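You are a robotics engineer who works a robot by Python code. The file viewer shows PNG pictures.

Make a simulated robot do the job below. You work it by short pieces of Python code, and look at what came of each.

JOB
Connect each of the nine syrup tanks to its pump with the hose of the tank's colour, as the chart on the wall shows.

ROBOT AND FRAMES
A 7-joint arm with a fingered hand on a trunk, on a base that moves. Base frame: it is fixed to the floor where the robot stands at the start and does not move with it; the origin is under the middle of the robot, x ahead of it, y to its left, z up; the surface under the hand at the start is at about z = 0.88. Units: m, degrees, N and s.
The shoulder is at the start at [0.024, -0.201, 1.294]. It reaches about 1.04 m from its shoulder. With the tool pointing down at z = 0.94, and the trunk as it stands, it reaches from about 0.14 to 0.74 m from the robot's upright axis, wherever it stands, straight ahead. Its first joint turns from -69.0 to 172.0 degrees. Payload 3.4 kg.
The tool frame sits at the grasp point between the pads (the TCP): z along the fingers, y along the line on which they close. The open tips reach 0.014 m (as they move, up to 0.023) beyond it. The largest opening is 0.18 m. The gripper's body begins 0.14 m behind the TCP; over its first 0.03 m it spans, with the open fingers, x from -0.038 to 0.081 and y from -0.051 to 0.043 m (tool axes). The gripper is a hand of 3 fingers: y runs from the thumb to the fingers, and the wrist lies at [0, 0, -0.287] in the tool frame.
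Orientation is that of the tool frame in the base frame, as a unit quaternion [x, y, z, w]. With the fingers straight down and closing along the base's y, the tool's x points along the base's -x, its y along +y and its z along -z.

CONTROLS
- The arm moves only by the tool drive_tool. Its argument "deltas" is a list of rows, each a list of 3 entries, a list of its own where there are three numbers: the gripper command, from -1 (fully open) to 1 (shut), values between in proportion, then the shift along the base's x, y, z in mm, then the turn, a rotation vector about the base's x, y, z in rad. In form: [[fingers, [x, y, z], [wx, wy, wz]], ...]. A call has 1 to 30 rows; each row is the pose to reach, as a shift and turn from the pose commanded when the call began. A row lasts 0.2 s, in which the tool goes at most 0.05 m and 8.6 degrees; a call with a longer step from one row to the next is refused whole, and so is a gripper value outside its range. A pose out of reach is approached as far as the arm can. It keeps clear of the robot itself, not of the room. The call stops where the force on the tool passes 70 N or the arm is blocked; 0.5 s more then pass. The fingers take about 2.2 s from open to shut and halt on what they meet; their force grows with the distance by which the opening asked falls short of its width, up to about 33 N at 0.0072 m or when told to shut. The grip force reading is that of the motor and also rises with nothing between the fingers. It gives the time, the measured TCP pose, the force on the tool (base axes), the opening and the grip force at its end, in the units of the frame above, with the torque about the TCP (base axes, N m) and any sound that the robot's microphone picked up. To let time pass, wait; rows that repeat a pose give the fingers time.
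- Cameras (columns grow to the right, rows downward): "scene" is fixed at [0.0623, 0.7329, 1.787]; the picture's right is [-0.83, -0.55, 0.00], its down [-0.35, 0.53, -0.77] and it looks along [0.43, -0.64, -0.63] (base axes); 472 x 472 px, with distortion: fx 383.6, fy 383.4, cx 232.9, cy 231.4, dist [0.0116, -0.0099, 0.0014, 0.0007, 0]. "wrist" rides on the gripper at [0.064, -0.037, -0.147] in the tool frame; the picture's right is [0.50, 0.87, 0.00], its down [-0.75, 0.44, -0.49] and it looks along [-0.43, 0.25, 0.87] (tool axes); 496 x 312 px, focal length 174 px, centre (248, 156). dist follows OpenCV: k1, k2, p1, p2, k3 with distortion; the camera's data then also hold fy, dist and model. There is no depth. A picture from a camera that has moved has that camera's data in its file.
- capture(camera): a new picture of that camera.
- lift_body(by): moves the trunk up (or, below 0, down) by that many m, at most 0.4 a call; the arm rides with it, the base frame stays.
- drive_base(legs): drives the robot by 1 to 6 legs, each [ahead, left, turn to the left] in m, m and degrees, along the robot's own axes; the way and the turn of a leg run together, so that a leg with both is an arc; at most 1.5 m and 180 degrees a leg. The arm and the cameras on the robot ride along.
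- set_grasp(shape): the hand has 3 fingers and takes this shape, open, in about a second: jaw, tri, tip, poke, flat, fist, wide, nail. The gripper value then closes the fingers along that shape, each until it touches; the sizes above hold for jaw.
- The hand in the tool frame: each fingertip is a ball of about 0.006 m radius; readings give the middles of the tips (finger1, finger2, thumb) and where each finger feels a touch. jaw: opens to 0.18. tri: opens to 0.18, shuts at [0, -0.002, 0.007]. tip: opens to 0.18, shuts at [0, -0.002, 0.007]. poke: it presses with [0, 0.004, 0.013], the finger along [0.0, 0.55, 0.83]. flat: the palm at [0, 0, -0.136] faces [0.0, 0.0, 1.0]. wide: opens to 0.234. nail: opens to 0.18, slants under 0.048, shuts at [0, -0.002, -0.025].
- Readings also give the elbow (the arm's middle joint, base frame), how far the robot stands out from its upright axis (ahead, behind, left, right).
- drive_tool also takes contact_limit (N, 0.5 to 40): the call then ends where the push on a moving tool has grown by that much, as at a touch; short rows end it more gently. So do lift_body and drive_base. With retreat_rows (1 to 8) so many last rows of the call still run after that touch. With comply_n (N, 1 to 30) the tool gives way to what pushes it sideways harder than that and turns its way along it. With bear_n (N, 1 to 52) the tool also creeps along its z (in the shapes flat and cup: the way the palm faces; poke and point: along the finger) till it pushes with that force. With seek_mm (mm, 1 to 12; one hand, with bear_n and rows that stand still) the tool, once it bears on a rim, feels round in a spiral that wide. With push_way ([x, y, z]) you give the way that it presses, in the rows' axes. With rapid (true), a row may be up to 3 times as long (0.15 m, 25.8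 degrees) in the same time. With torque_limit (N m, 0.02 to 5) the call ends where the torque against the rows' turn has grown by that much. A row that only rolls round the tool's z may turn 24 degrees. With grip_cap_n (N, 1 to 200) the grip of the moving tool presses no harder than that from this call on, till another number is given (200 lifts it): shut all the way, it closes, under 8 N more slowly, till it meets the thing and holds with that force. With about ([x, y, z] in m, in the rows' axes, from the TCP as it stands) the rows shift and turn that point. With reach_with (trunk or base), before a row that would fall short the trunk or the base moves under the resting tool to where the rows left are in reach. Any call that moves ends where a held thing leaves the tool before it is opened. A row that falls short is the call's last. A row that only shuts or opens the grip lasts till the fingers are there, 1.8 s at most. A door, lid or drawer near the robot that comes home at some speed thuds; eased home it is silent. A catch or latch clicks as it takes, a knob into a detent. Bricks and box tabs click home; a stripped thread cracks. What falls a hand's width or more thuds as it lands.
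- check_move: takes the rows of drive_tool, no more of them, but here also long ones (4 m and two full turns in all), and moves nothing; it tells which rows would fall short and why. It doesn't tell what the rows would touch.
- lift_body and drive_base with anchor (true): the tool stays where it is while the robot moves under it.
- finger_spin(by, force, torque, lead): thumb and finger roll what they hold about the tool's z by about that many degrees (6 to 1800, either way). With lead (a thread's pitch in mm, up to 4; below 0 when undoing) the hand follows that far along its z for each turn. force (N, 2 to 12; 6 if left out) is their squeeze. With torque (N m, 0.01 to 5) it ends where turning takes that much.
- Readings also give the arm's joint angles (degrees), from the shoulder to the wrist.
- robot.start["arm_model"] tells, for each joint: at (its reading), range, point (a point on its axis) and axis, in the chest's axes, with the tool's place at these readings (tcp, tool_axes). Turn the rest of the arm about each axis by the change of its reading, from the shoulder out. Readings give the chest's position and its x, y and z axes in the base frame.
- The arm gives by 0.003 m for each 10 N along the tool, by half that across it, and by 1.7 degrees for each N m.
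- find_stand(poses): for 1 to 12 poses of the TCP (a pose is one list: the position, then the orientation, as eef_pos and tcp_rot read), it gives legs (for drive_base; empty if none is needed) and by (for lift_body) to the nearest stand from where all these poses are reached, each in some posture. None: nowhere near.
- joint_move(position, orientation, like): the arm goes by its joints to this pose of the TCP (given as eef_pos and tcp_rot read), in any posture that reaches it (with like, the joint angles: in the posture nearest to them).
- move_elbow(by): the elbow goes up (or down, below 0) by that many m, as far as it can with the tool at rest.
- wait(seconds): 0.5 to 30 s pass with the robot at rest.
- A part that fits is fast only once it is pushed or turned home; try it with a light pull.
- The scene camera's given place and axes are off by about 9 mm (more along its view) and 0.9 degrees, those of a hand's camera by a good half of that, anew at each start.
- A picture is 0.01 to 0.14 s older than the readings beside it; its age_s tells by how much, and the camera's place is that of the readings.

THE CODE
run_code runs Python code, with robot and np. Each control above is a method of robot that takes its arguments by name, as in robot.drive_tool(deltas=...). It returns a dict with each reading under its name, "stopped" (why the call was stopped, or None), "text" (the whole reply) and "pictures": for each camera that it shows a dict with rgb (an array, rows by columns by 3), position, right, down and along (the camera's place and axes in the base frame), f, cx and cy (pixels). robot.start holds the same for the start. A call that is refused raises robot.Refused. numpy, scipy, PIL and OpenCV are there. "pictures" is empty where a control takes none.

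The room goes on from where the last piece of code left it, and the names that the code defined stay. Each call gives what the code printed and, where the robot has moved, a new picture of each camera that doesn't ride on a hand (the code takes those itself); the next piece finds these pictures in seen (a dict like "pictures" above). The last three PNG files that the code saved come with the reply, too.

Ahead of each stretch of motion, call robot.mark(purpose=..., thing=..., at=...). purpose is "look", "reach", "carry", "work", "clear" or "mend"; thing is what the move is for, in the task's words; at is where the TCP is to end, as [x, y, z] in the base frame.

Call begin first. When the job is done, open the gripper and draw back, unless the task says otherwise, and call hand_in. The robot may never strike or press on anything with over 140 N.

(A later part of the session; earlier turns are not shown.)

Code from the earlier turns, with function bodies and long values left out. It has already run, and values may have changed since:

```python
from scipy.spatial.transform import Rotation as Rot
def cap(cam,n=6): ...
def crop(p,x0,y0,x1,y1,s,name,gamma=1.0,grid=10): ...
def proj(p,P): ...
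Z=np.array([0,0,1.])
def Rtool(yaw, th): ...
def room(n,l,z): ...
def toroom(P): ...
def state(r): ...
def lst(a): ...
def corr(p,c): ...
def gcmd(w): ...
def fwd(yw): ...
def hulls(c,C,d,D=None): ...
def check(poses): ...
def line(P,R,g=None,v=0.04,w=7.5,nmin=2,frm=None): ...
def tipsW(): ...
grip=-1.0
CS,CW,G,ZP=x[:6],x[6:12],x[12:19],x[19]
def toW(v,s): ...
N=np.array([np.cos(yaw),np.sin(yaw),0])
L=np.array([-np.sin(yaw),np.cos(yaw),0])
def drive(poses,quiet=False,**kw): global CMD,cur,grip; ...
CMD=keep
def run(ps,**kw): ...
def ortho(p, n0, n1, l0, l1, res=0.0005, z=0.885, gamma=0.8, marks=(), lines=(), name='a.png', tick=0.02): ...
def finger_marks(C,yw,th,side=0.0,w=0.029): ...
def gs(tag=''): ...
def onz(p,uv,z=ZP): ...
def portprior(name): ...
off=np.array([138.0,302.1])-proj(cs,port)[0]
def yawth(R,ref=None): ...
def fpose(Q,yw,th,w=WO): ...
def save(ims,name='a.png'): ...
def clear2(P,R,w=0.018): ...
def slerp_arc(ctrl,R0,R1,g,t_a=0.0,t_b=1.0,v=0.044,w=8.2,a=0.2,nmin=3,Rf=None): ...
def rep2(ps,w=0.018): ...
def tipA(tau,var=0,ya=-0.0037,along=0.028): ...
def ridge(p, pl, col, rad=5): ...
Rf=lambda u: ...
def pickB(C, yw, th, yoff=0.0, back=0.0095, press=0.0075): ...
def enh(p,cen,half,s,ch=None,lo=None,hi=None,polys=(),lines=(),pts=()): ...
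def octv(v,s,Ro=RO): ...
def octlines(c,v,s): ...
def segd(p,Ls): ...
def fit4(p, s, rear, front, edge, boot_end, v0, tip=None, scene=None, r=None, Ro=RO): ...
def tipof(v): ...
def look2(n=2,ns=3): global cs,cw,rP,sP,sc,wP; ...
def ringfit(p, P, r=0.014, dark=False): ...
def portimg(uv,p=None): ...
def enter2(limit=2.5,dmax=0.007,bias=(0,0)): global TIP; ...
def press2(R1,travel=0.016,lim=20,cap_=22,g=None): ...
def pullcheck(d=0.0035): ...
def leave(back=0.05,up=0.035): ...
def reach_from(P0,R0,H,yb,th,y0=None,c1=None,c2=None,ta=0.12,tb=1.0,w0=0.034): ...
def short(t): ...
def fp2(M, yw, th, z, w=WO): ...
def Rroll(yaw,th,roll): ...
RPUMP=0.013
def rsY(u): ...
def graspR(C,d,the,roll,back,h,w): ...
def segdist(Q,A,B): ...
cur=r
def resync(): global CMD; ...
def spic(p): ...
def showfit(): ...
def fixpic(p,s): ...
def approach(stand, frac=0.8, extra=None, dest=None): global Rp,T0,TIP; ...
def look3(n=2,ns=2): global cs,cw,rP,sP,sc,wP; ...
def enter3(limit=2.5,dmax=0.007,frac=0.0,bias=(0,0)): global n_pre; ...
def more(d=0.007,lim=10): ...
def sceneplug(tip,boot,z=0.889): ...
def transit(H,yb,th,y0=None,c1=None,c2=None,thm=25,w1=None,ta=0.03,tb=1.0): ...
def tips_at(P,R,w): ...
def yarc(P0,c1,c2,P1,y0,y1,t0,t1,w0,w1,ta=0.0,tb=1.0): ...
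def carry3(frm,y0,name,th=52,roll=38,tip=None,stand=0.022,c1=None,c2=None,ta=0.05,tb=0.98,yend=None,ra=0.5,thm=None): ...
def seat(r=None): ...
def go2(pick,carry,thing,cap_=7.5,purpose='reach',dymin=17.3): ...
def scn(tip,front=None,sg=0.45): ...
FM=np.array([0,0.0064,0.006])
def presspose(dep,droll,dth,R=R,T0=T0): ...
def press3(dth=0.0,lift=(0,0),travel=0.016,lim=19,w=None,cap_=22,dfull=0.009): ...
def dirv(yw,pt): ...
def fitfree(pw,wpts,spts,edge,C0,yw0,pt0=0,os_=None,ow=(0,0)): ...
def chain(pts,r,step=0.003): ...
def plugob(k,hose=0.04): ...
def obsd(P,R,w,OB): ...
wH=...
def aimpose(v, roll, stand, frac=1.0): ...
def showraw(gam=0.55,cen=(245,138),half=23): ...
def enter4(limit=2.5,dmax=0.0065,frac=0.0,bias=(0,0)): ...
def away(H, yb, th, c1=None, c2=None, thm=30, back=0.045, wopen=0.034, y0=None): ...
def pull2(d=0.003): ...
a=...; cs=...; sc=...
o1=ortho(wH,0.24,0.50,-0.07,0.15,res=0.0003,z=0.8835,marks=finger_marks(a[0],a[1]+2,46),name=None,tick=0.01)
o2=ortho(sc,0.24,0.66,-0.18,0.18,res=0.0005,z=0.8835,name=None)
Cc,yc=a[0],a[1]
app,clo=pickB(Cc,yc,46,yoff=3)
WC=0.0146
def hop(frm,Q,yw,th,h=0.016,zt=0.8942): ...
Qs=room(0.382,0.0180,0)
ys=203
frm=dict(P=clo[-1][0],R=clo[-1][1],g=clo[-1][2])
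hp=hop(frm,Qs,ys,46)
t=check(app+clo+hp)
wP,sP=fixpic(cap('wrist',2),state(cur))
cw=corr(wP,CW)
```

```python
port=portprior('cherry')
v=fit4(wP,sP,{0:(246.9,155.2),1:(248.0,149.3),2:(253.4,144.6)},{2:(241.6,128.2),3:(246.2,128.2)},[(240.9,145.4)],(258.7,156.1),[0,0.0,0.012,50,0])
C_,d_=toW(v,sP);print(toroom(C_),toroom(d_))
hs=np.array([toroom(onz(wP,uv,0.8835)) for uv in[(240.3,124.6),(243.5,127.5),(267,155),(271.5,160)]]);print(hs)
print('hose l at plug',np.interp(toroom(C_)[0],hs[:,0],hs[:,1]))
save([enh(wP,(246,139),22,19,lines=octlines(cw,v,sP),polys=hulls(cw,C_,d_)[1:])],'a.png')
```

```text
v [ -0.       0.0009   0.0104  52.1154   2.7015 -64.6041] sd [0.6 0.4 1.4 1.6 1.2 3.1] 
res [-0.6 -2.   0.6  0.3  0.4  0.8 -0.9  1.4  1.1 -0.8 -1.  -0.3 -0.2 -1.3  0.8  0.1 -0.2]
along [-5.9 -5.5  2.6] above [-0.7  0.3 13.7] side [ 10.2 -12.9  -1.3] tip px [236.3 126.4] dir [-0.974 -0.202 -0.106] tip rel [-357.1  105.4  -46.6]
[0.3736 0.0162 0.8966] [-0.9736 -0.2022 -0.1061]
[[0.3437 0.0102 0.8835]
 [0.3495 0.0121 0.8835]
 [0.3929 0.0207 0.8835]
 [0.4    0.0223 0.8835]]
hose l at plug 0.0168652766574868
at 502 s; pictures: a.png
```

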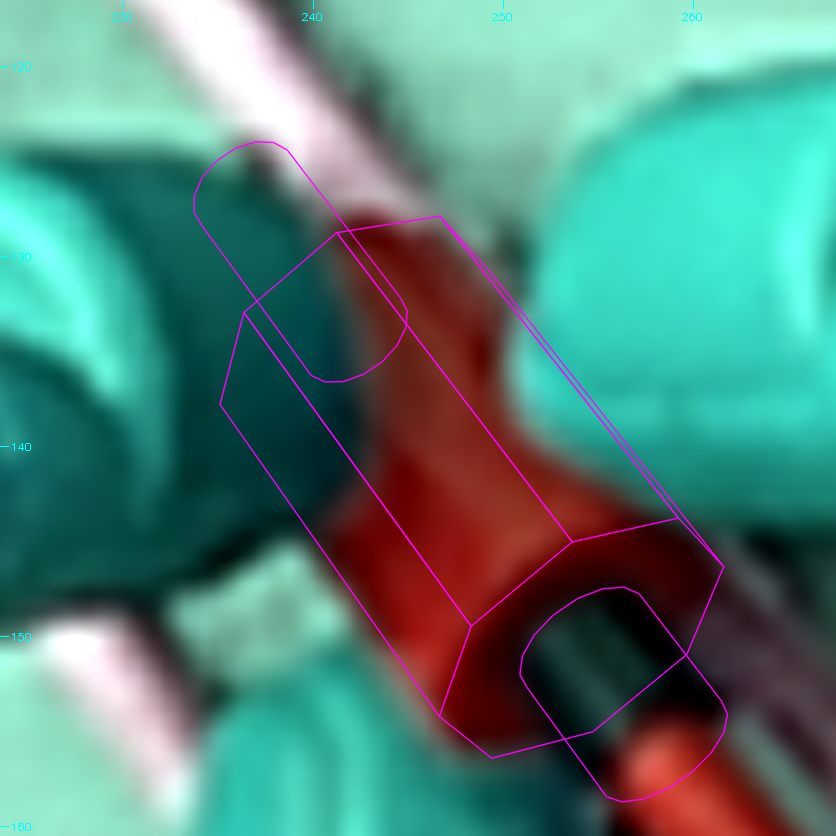

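```python
def reseat_rows(frm,Q,yw,th2=50,w=0.023,wc=0.012):
    P1,R1=fpose(np.r_[Q[:2],0.8866],yw,th2,w);g=gcmd(w);gg=gcmd(wc);E=P1-0.0015*Z
    return [(frm['P']-0.0028*Z,frm['R'],frm['g']),(P1,R1,g),(P1,R1,g),(E,R1,gg),(E,R1,gg),(E,R1,gg)]
Q=C_-0.0098*fwd(200.5)+0.0006*L+0.002*N*0
Q=Q+(CMD['P']-state(cur)['P'])*np.array([0.4,0.4,0])
ps=reseat_rows(dict(P=CMD['P'],R=CMD['R'],g=grip),Q,202)
robot.mark(purpose='reach',thing='red (cherry) hose plug, deeper grip',at=lst(ps[-1][0]))
r=drive(ps,grip_cap_n=7.5);gs('reseated');print(seat())
wP,sP=fixpic(cap('wrist',2),state(cur));rP=cur;cw=corr(wP,CW)
q=dict(wP);q['rgb']=255*(wP['rgb']/255)**0.6
save([enh(q,(245,138),23,19),crop(wP,130,30,420,312,3,None,0.8,grid=0)],'a.png')
```

```text
t=503.6 room [0.3842 0.0178 0.8998] err [ 0.6 -1.1  3.3] F [ 0.6 -0.3  4.8] w 0.0202 gf 7.5 q [  76   47 -110   92  118  -92   48] elb [ 0.43 -0.17  1.3 ]  
      touch [[0.0085, 0.0044, 0.0062], [-0.0091, 0.0052, 0.0064], [0.0, -0.01, 0.0083]] tips [[0.0111, 0.0054, 0.0058], [-0.0126, 0.0049, 0.0058], [0.0005, -0.0125, 0.0055]]
   reseated F y 5.2 halfx 11.8  T y -12.5  dy 17.6 dz -0.3 gf 7.5 touch [True, True, True]  W [0.892  0.8923 0.9059]
[ 4.5  3.7 14.2]
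at 504 s; pictures: scene, a.png
```

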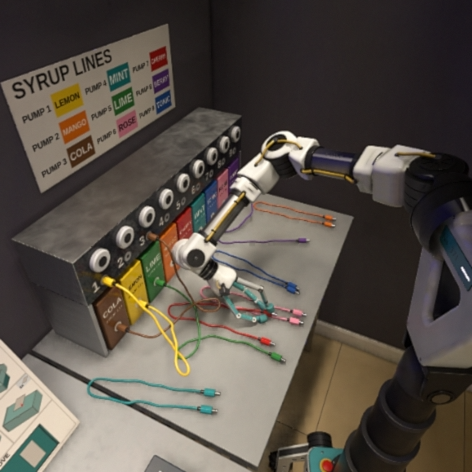

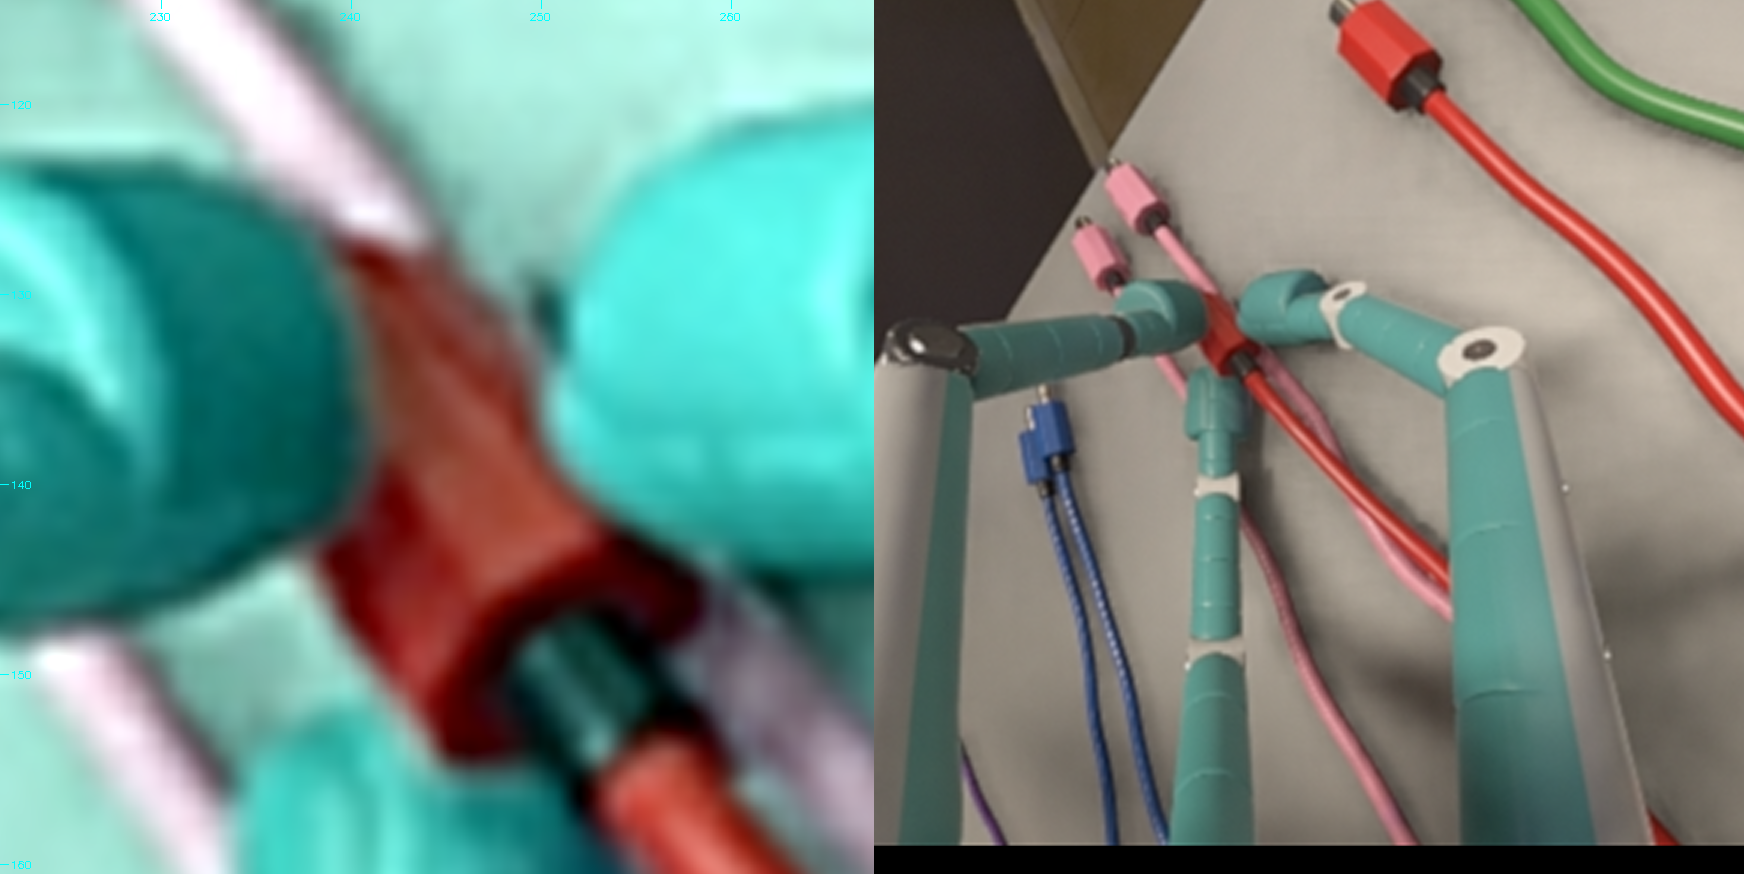

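```python
def reseat2(Q,yw,th2=56,w=0.0235,wc=0.011,press=0.0065):
    P1,R1=fpose(np.r_[Q[:2],0.8873],yw,th2,w);g=gcmd(w);gg=gcmd(wc);E=P1-press*Z
    return [(P1-0.001*Z,R1,g),(P1-0.004*Z,R1,g),(E,R1,gcmd(0.019)),(E,R1,gg),(E,R1,gg),(E,R1,gg)]
Q=Q+0.0008*L+0.001*fwd(201)
ps=reseat2(Q,202)
r=drive(ps,grip_cap_n=7.5);gs('reseated');print(seat())
wP,sP=fixpic(cap('wrist',2),state(cur));rP=cur;cw=corr(wP,CW)
q=dict(wP);q['rgb']=255*(wP['rgb']/255)**0.6
save([enh(q,(245,138),23,19),crop(wP,130,30,420,312,3,None,0.8,grid=0)],'a.png')
```

```text
t=505.4 room [0.3839 0.0171 0.8931] err [ 0.2 -2.6  0.8] F [ 0.8 -0.4  5. ] w 0.0202 gf 7.0 q [  73   43 -109   83  122  -97   44] elb [ 0.43 -0.15  1.29]  
      touch [[0.0066, 0.0052, 0.0039], [-0.0118, 0.0061, 0.0055], [-0.0009, -0.012, 0.0079]] tips [[0.0095, 0.0037, 0.0056], [-0.0128, 0.0036, 0.0057], [0.0001, -0.0164, 0.0055]]
   reseated F y 3.7 halfx 11.2  T y -16.4  dy 20.1 dz -0.2 gf 7.0 touch [True, True, True]  W [0.8869 0.887  0.9037]
[-1.4 -3.  10.7]
at 505 s; pictures: scene, a.png
```

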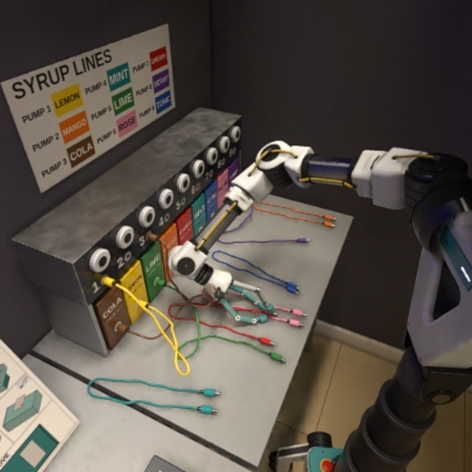

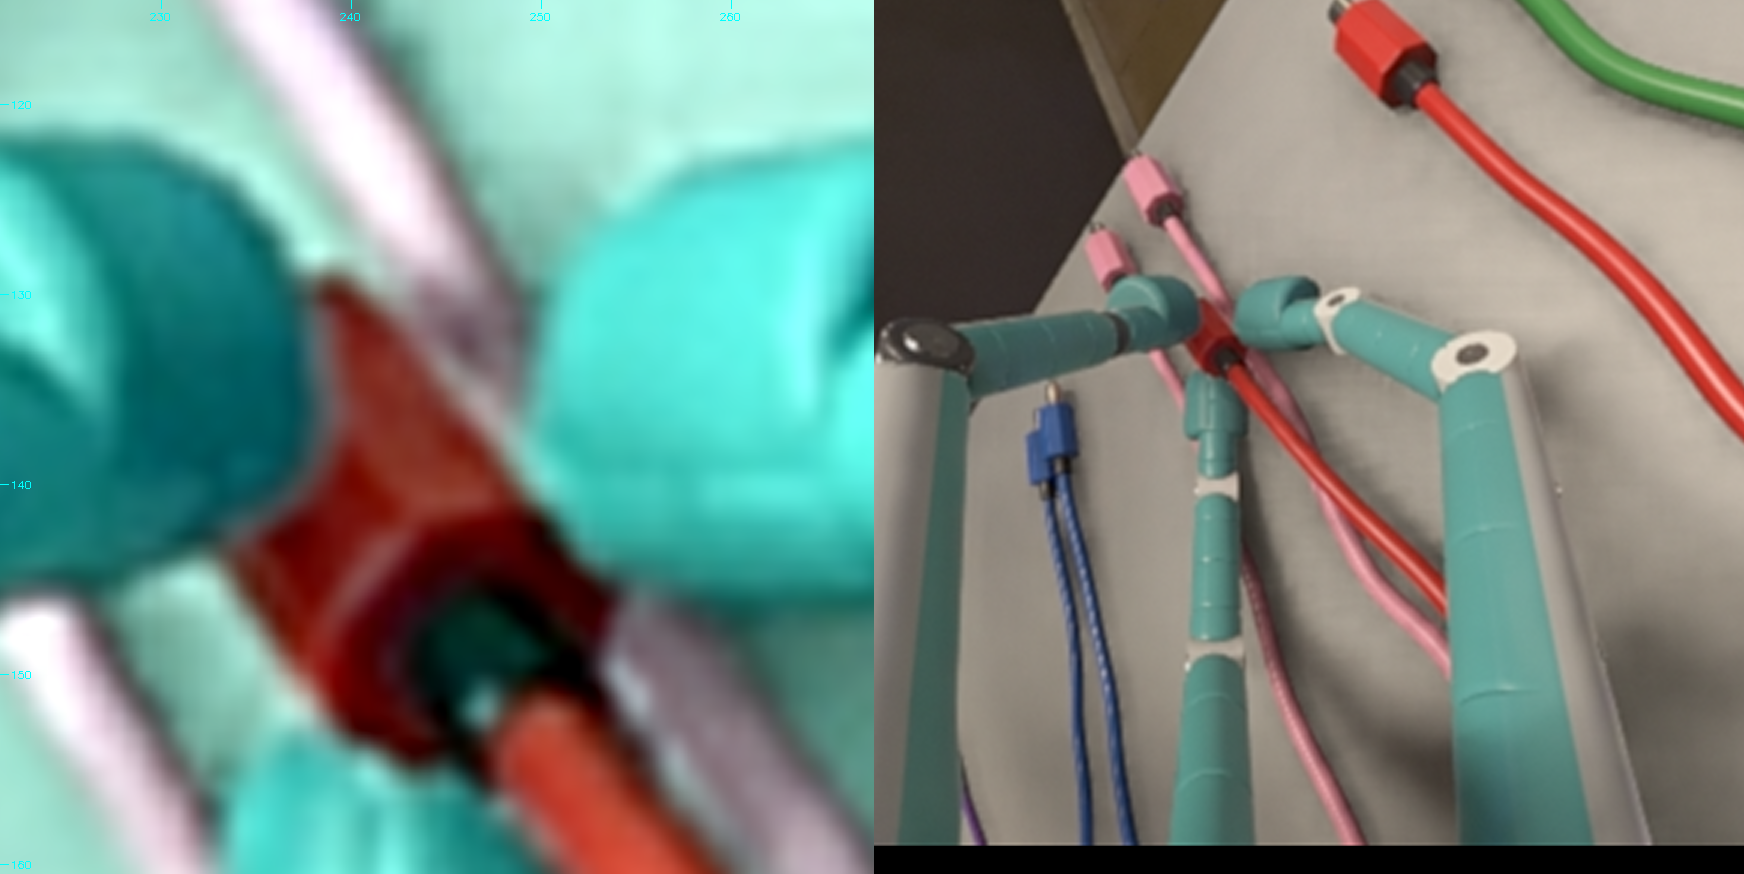

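```python
v=fit4(wP,sP,{-1:(243.1,155.0),0:(238.3,152.1),1:(238.6,147.1),2:(243.6,141.6),3:(249.9,141.1),4:(254.1,145.6)},{3:(239.5,128.7)},[(233.2,143.5)],(250.2,152.1),[0,0.0,0.012,56,0])
C_,d_=toW(v,sP);print(toroom(C_),toroom(d_))
hs=np.array([toroom(onz(wP,uv,0.8835)) for uv in[(242,125.5),(246,131.5),(257.5,149.5),(262,156)]]);print(hs)
print('hose l at plug',np.interp(toroom(C_)[0]+0.007,hs[:,0],hs[:,1]),'tips',toroom(tipsW()).round(4),'touch',toroom(np.array(cur['touch'])@sP['R'].T+sP['P']).round(4))
save([enh(q,(245,138),23,19,lines=octlines(cw,v,sP),polys=hulls(cw,C_,d_)[1:])],'a.png')
```

```text
v [ -0.0038  -0.005    0.0118  62.8383  -4.5817 -73.3245] sd [0.7 0.4 1.5 1.3 1.1 1.7] 
res [-1.1  0.6  0.5  0.6  0.7 -0.5  0.4  0.8  0.3 -0.4 -0.6 -2.9  1.3 -0.1 -1.4 -0.7  1.2  0.2  0.4 -0.2  0.5]
along [-10.4  -8.5  -0.6] above [-4.9 -4.8 13. ] side [ 11.3 -10.9   2.7] tip px [232.2 129.5] dir [-0.946 -0.303 -0.113] tip rel [-357.6   97.7  -52.1]
[0.3724 0.0112 0.8912] [-0.9462 -0.3034 -0.1125]
[[0.3507 0.0147 0.8835]
 [0.361  0.0163 0.8835]
 [0.3882 0.0202 0.8835]
 [0.3973 0.0219 0.8835]]
hose l at plug 0.018973761307788217 tips [[0.3792 0.0257 0.8869]
 [0.3841 0.004  0.887 ]
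 [0.3705 0.0141 0.9037]] touch [[0.3819 0.0241 0.8871]
 [0.3853 0.0059 0.8854]
 [0.3711 0.0138 0.8992]]
at 505 s; pictures: a.png
```

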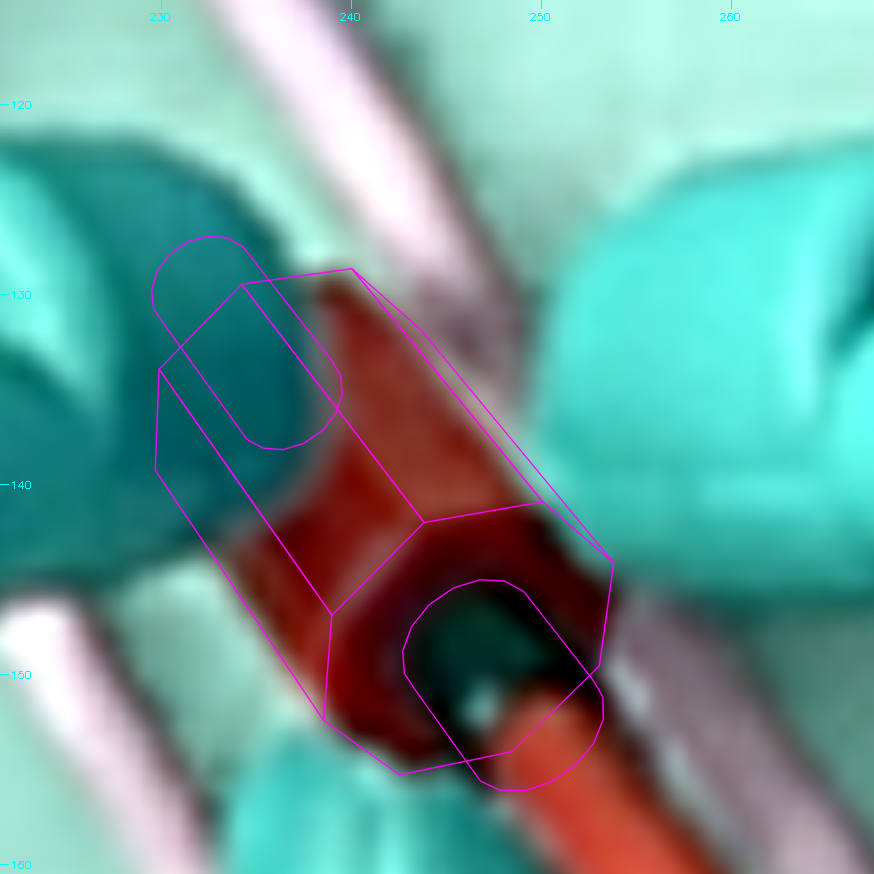

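```python
def carry4(Pe,Re,y0,c1,c2,ta=0.08,tb=0.97,thm=None,yend=None,frm=None):
    # turn through the yaw the long way if need be, ending exactly at Re
    frm=frm or dict(P=CMD['P'],R=CMD['R'],g=grip);P0,R0=frm['P'].copy(),frm['R'];y0,t0=yawth(R0,y0);y1,t1=yawth(Re,370 if yend is None else yend)
    d0=Rot.from_matrix(R0@Rtool(y0,t0).T).as_rotvec();d1=Rot.from_matrix(Rtool(y1,t1).T@Re).as_rotvec();tm=(t0+t1)/2 if thm is None else thm
    Rf=lambda u:Rot.from_rotvec(d0*max(0,1-2*u)).as_matrix()@Rtool(y0+(y1-y0)*u,(1-u)**2*t0+2*u*(1-u)*(2*tm-(t0+t1)/2)+u*u*t1)@Rot.from_rotvec(d1*np.clip(2*u-1,0,1)).as_matrix()
    return slerp_arc([P0,P0+c1,Pe+c2,Pe],R0,Re,frm['g'],ta,tb,v=0.046,w=8.4,a=0.15,Rf=Rf)
vv=v.copy();vv[:5]=[-0.001,-0.002,0.011,58,0]
Pe,Re=aimpose(vv,0,0.02)
car=carry4(Pe,Re,202,room(0.0,-0.04,0.15),room(-0.13,0.0,0.05),thm=48)
rep2(car);print([tuple(toroom(P).round(3).tolist()) for P,R,g in car[:6]],[tuple(toroom(P).round(2).tolist()) for P,R,g in car[6::4]])
if 'every row' in check(car):
    robot.mark(purpose='carry',thing='red (cherry) hose plug to the cherry tank',at=lst(Pe))
    r=drive(car[:5]);gs('lifted')
    wP,sP=fixpic(cap('wrist',1),state(cur));rP=cur;cw=corr(wP,CW)
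    save([enh(wP,(245,138),23,19),crop(wP,130,30,420,312,3,None,0.8,grid=0)],'a.png')
```

```text
rows 27 clear face/head/table/wall [ 0.034  0.04  -0.003  0.47 ] | every row is in reach
[(0.384, 0.019, 0.895), (0.384, 0.017, 0.902), (0.385, 0.014, 0.913), (0.387, 0.009, 0.927), (0.39, 0.003, 0.941), (0.395, -0.004, 0.953)] [(0.4, -0.01, 0.96), (0.44, -0.04, 0.99), (0.49, -0.06, 0.99), (0.55, -0.08, 0.98), (0.62, -0.09, 0.96), (0.65, -0.1, 0.94)]
t=507.0 room [0.3893 0.0011 0.9429] err [-0.9 -1.5  1.8] F [-0.2 -0.2  0.6] w 0.0177 gf 5.4 q [  80   45 -111   93  120 -101   44] elb [ 0.44 -0.16  1.32]  
      touch [[0.0057, 0.0038, 0.0057], [-0.0092, 0.0055, 0.0075], [-0.0005, -0.0104, 0.0087]] tips [[0.011, 0.0048, 0.007], [-0.0123, 0.0067, 0.0074], [-0.0001, -0.014, 0.0059]]
   lifted F y 5.8 halfx 11.7  T y -14.0  dy 19.8 dz -1.3 gf 5.4 touch [True, True, True]  W [0.9349 0.9331 0.9509]
at 507 s; pictures: scene, a.png
```

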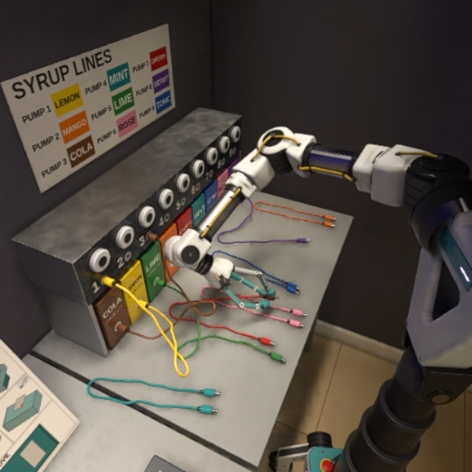

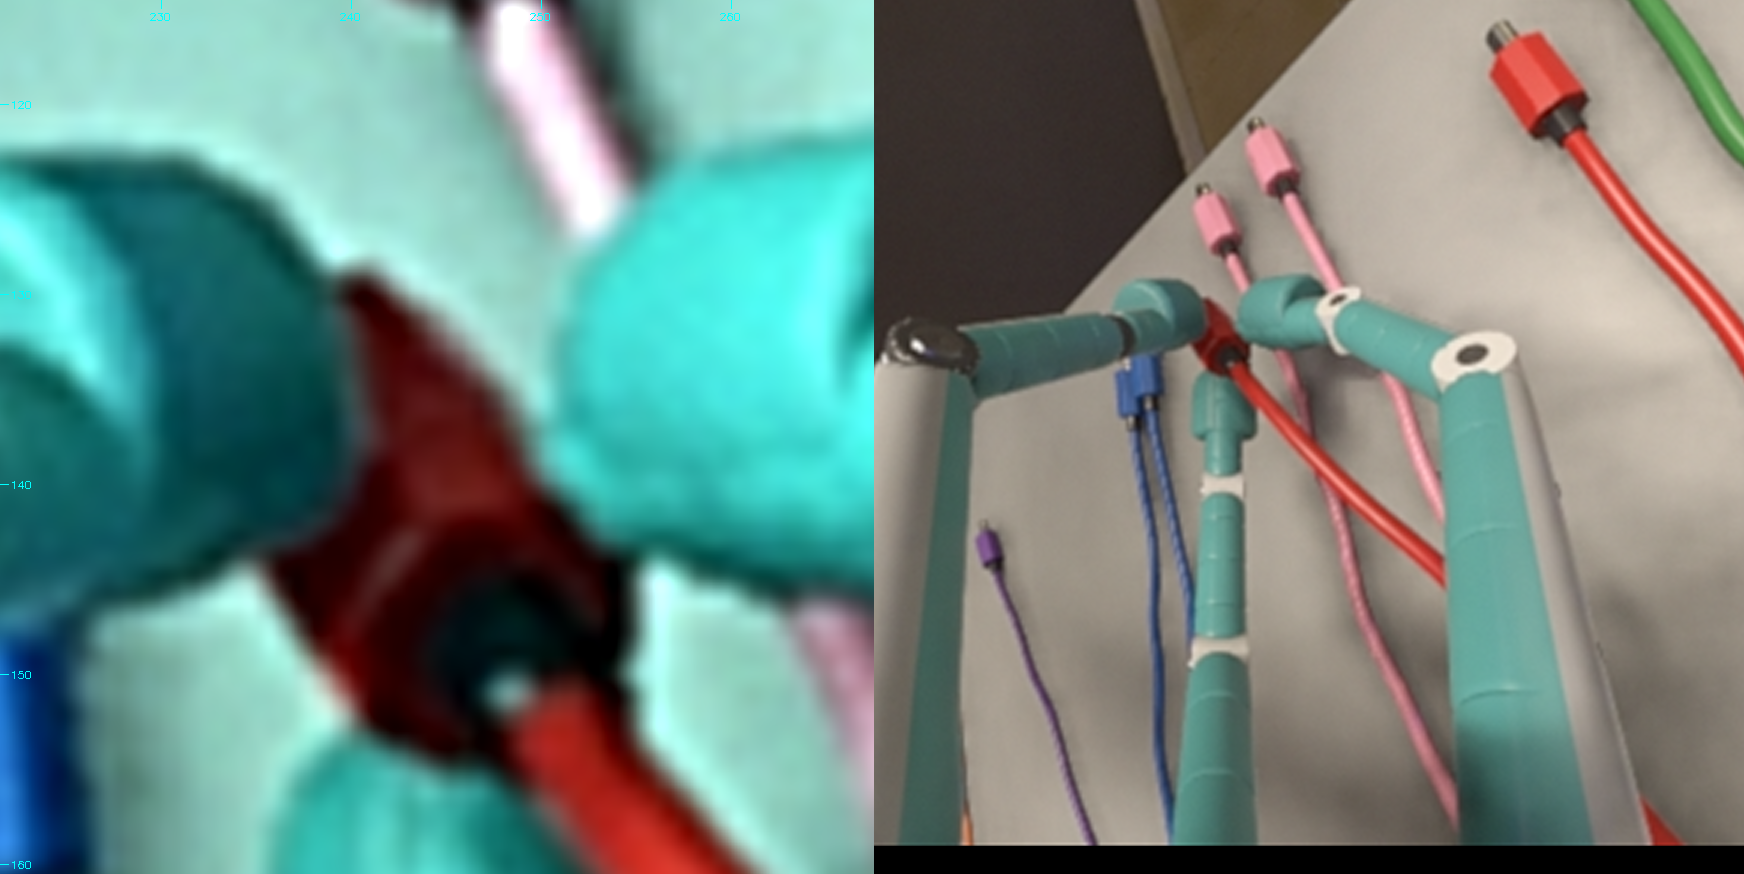

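```python
vv[:5]=[-0.002,-0.003,0.012,65,-1];v=vv.copy()
Pe,Re=aimpose(vv,0,0.018)
car=carry4(Pe,Re,202,room(0.02,-0.04,0.08),room(-0.13,0.0,0.05),ta=0.0,thm=50)
rep2(car)
if 'every row' in check(car):
    r=run(car);gs('carried');look3(2,2);uv=ringfit(wP,port,0.014);o_=off.copy();showraw()
```

```text
rows 24 clear face/head/table/wall [0.036 0.041 0.045 0.471] | every row is in reach
t=512.5 room [ 0.6477 -0.0967  0.9437] err [-1.7 -0.5  1. ] F [-0.6 -0.7  0.3] w 0.0169 gf 7.4 q [  66   76 -129  111  -32  -65  -43] elb [ 0.3  -0.33  1.32]  
      touch [[0.0051, 0.0031, 0.0062], [-0.0085, 0.0044, 0.006], [-0.0013, -0.0091, 0.008]] tips [[0.0086, 0.0043, 0.0054], [-0.0129, 0.0061, 0.0074], [0.0005, -0.0121, 0.0059]]
   carried F y 5.2 halfx 10.8  T y -12.1  dy 17.3 dz -0.5 gf 7.4 touch [True, True, True]  W [0.9375 0.9351 0.9522]
ring px [230.93 119.83] shift [-0.2  -0.22] n 51 rms 0.32
wrist x0,y0 222 115 s19 | scene x0,y0 178 234 s36 offset 874
at 513 s; pictures: scene, p.png, a.png, b.png
```

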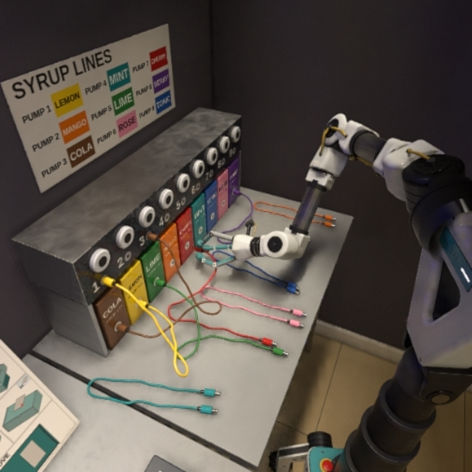

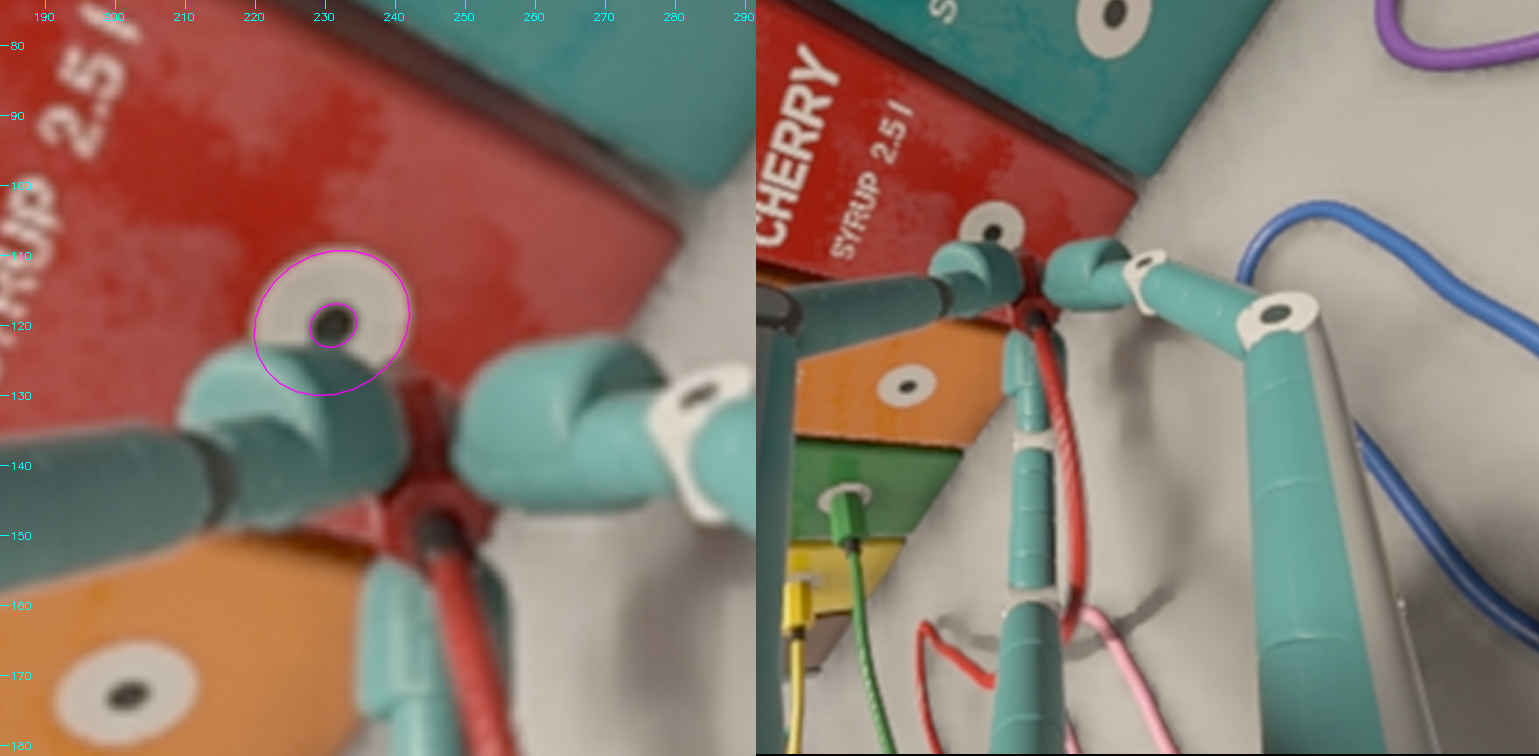

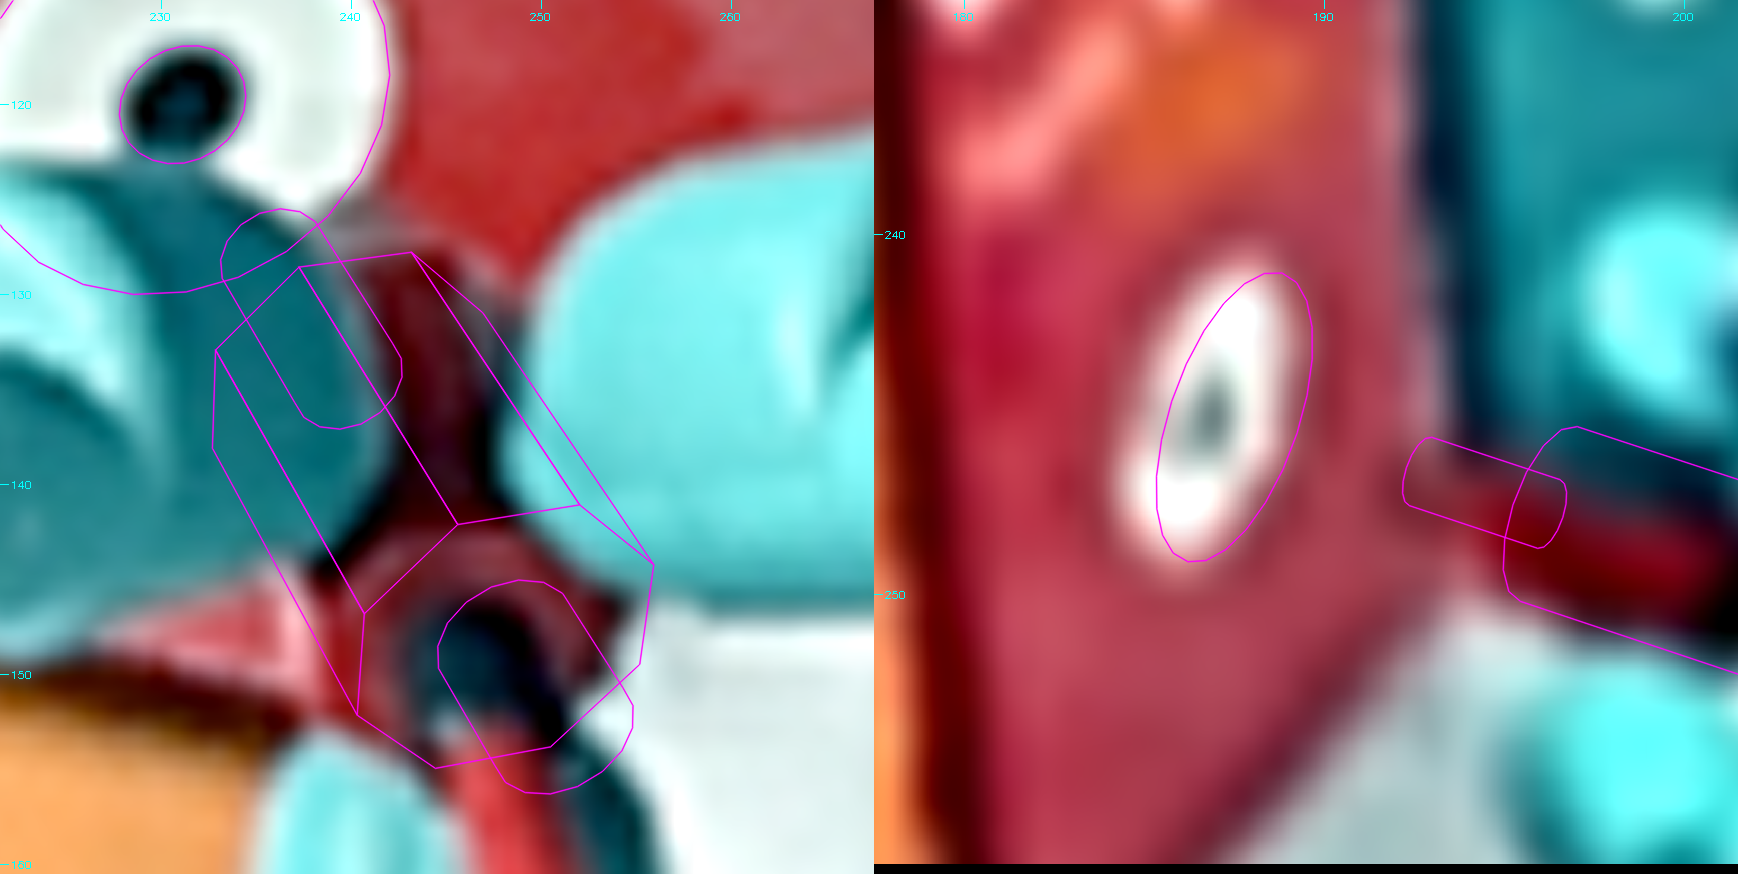

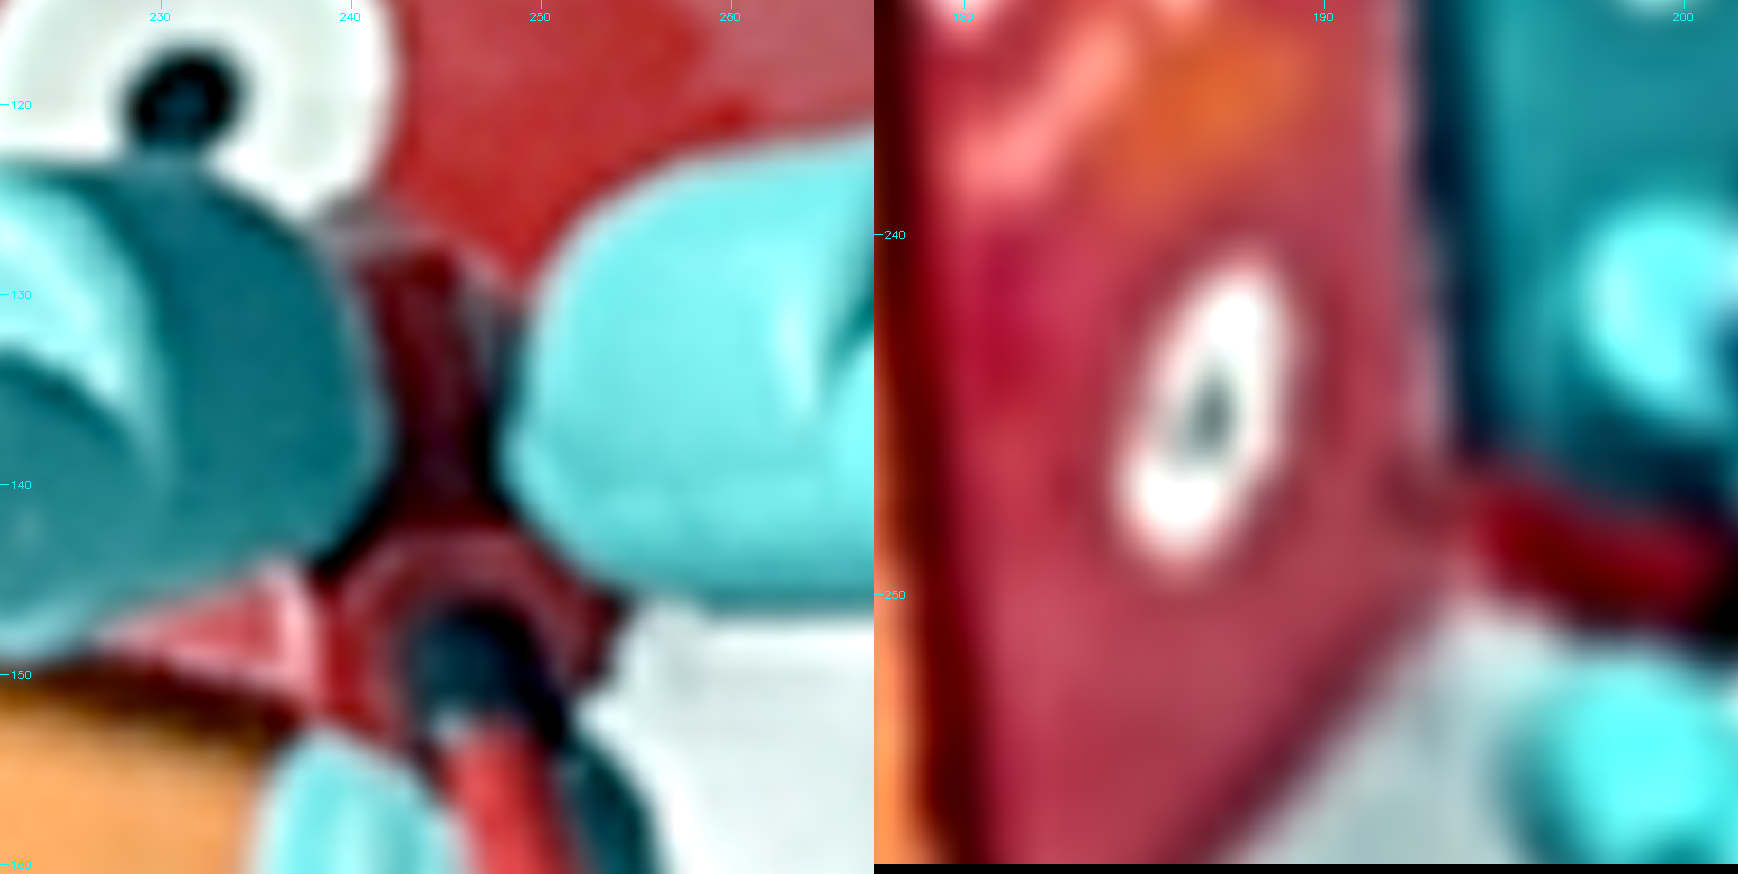

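```python
p0=port.copy();port=portimg(uv);print(toroom(port-p0)*1e3);RS=np.array([186.7,245.1]);o_=RS-proj(cs,port)[0]
v=fit4(wP,sP,{0:(239.7,152.7),1:(239.1,146.3),2:(242.8,142.7),3:(248.9,142.4),4:(254.1,146.1),5:(253.3,150.5)},{2:(239.7,128.4),3:(245.2,127.6),4:(248.9,130.3)},[],(247.3,153.2),[0,-0.003,0.012,68,10],tip=(240.4,127.4),scene=scn((192.3,247.1),(195.3,248.2),0.6))
showfit()
P,R=approach(0.006,0.85);print(clear2(P,R),clear2(P+0.0195*N,R),short(check([(P,R,grip)])))
```

```text
[-0.     -0.1703  0.3797]
v [ -0.0028  -0.0021   0.0145  73.1089   5.9001 -75.72  ] sd [0.4 0.3 1.1 0.6 0.6 1.4] 
res [-2.4 -1.2 -1.6  1.6  0.3  0.3  1.6 -0.6  0.3 -1.7  1.4 -0.5 -1.4 -0.2  0.1  0.3  1.4  1.4  0.7  1.3 -0.  -0.8 -0.7  0.5 -0.3  0.3  0.5 -0.3  0.2  1.2]
along [ -9.5 -10.3  -5.1] above [-3.4 -5.7 12.1] side [ 11.3 -10.3   2.7] tip px [240.4 127.1] dir [ 0.983 -0.118 -0.138] tip rel [-18.1  -2.5  -5.3]
[0.026  0.1447 0.0433 0.457 ] [0.0065 0.1369 0.0433 0.457 ] every row is in reach
at 513 s; pictures: scene, b.png
```

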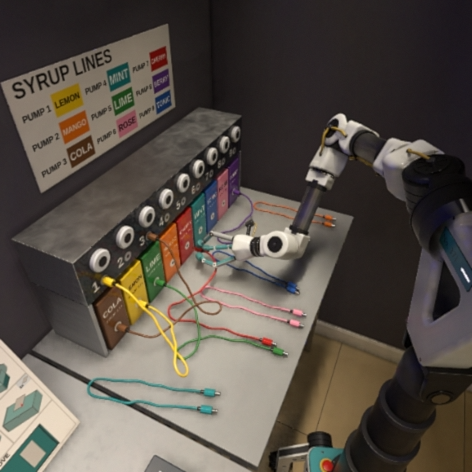

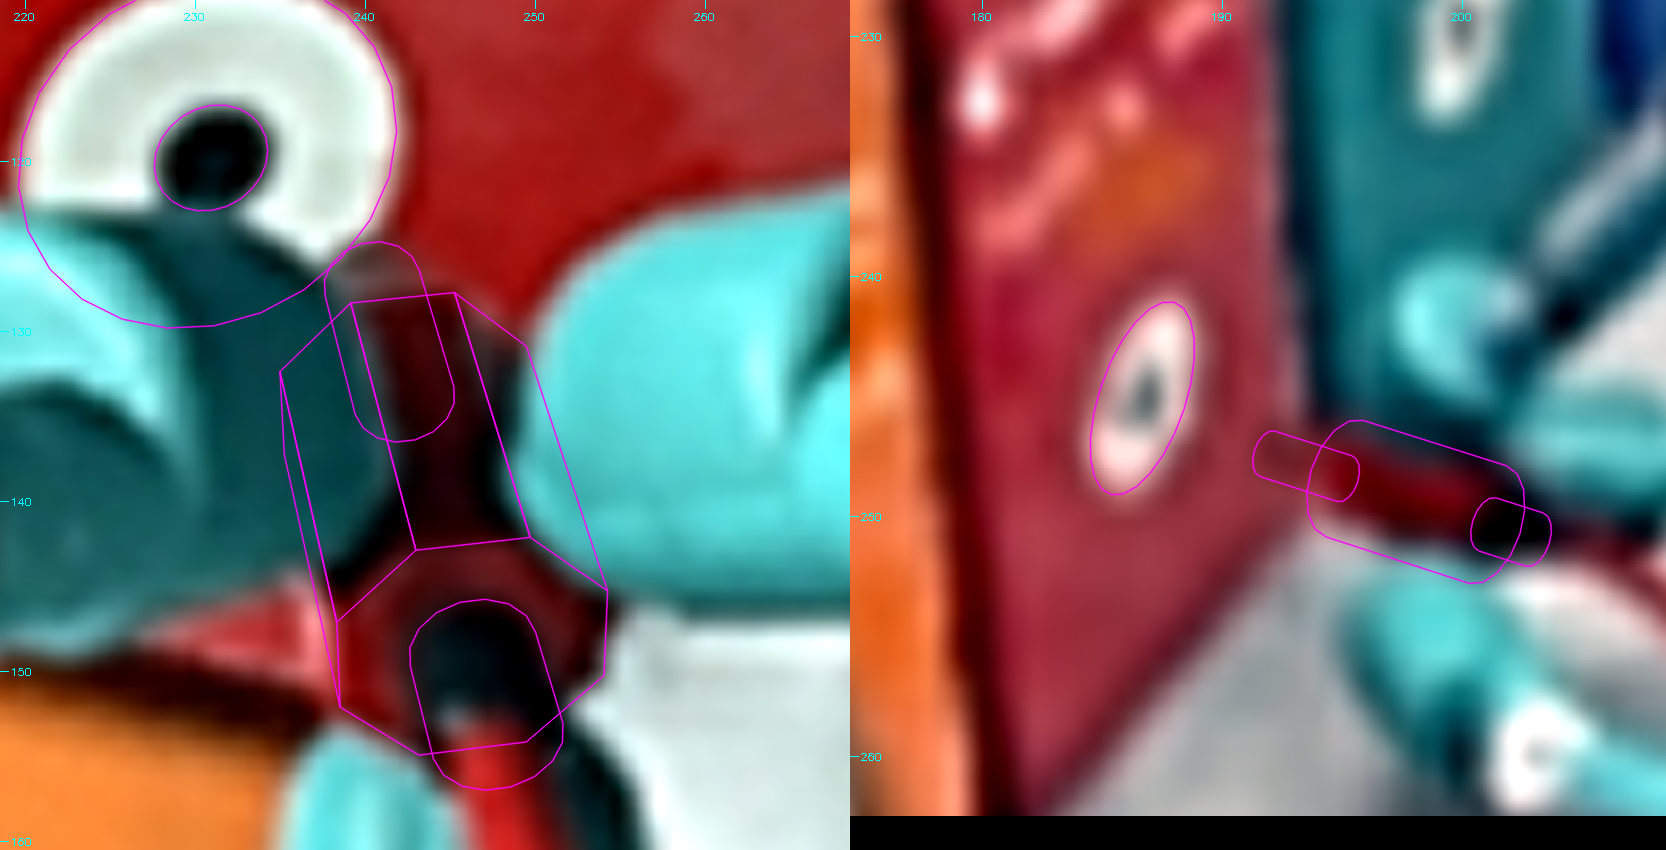

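```python
def near(stand=0.006,frac=0.85,thing=''):
    global uv
    P,R=approach(stand,frac);robot.mark(purpose='work',thing=thing,at=lst(P+(stand+0.013)*N))
    r=drive(line(P,R,v=0.01,w=4.5)+[(P,R,grip)]);gs('near');look3(1,2);uv=ringfit(wP,port,0.014 if port[2]<1 else RPUMP,dark=port[2]>1);showraw()
near(thing='red plug into the cherry tank port')
```

```text
t=514.4 room [ 0.6608 -0.099   0.9433] err [-0.1 -1.2 -0. ] F [-0.1  0.1 -0.3] w 0.0185 gf 8.1 q [  61   76 -126  104  -45  -63  -36] elb [ 0.3  -0.33  1.3 ]  
      touch [[0.0043, 0.0037, 0.006], [-0.0087, 0.0048, 0.0064], [-0.0008, -0.0085, 0.0073]] tips [[0.0086, 0.0043, 0.0054], [-0.0116, 0.0072, 0.0073], [0.0005, -0.0121, 0.0059]]
   near F y 5.8 halfx 10.1  T y -12.1  dy 17.9 dz -0.5 gf 8.1 touch [True, True, True]  W [0.9376 0.9341 0.9529]
ring px [238.65 124.21] shift [ 0.41 -0.72] n 46 rms 0.2
wrist x0,y0 222 115 s19 | scene x0,y0 178 234 s36 offset 874
at 514 s; pictures: scene, p.png, a.png, b.png
```

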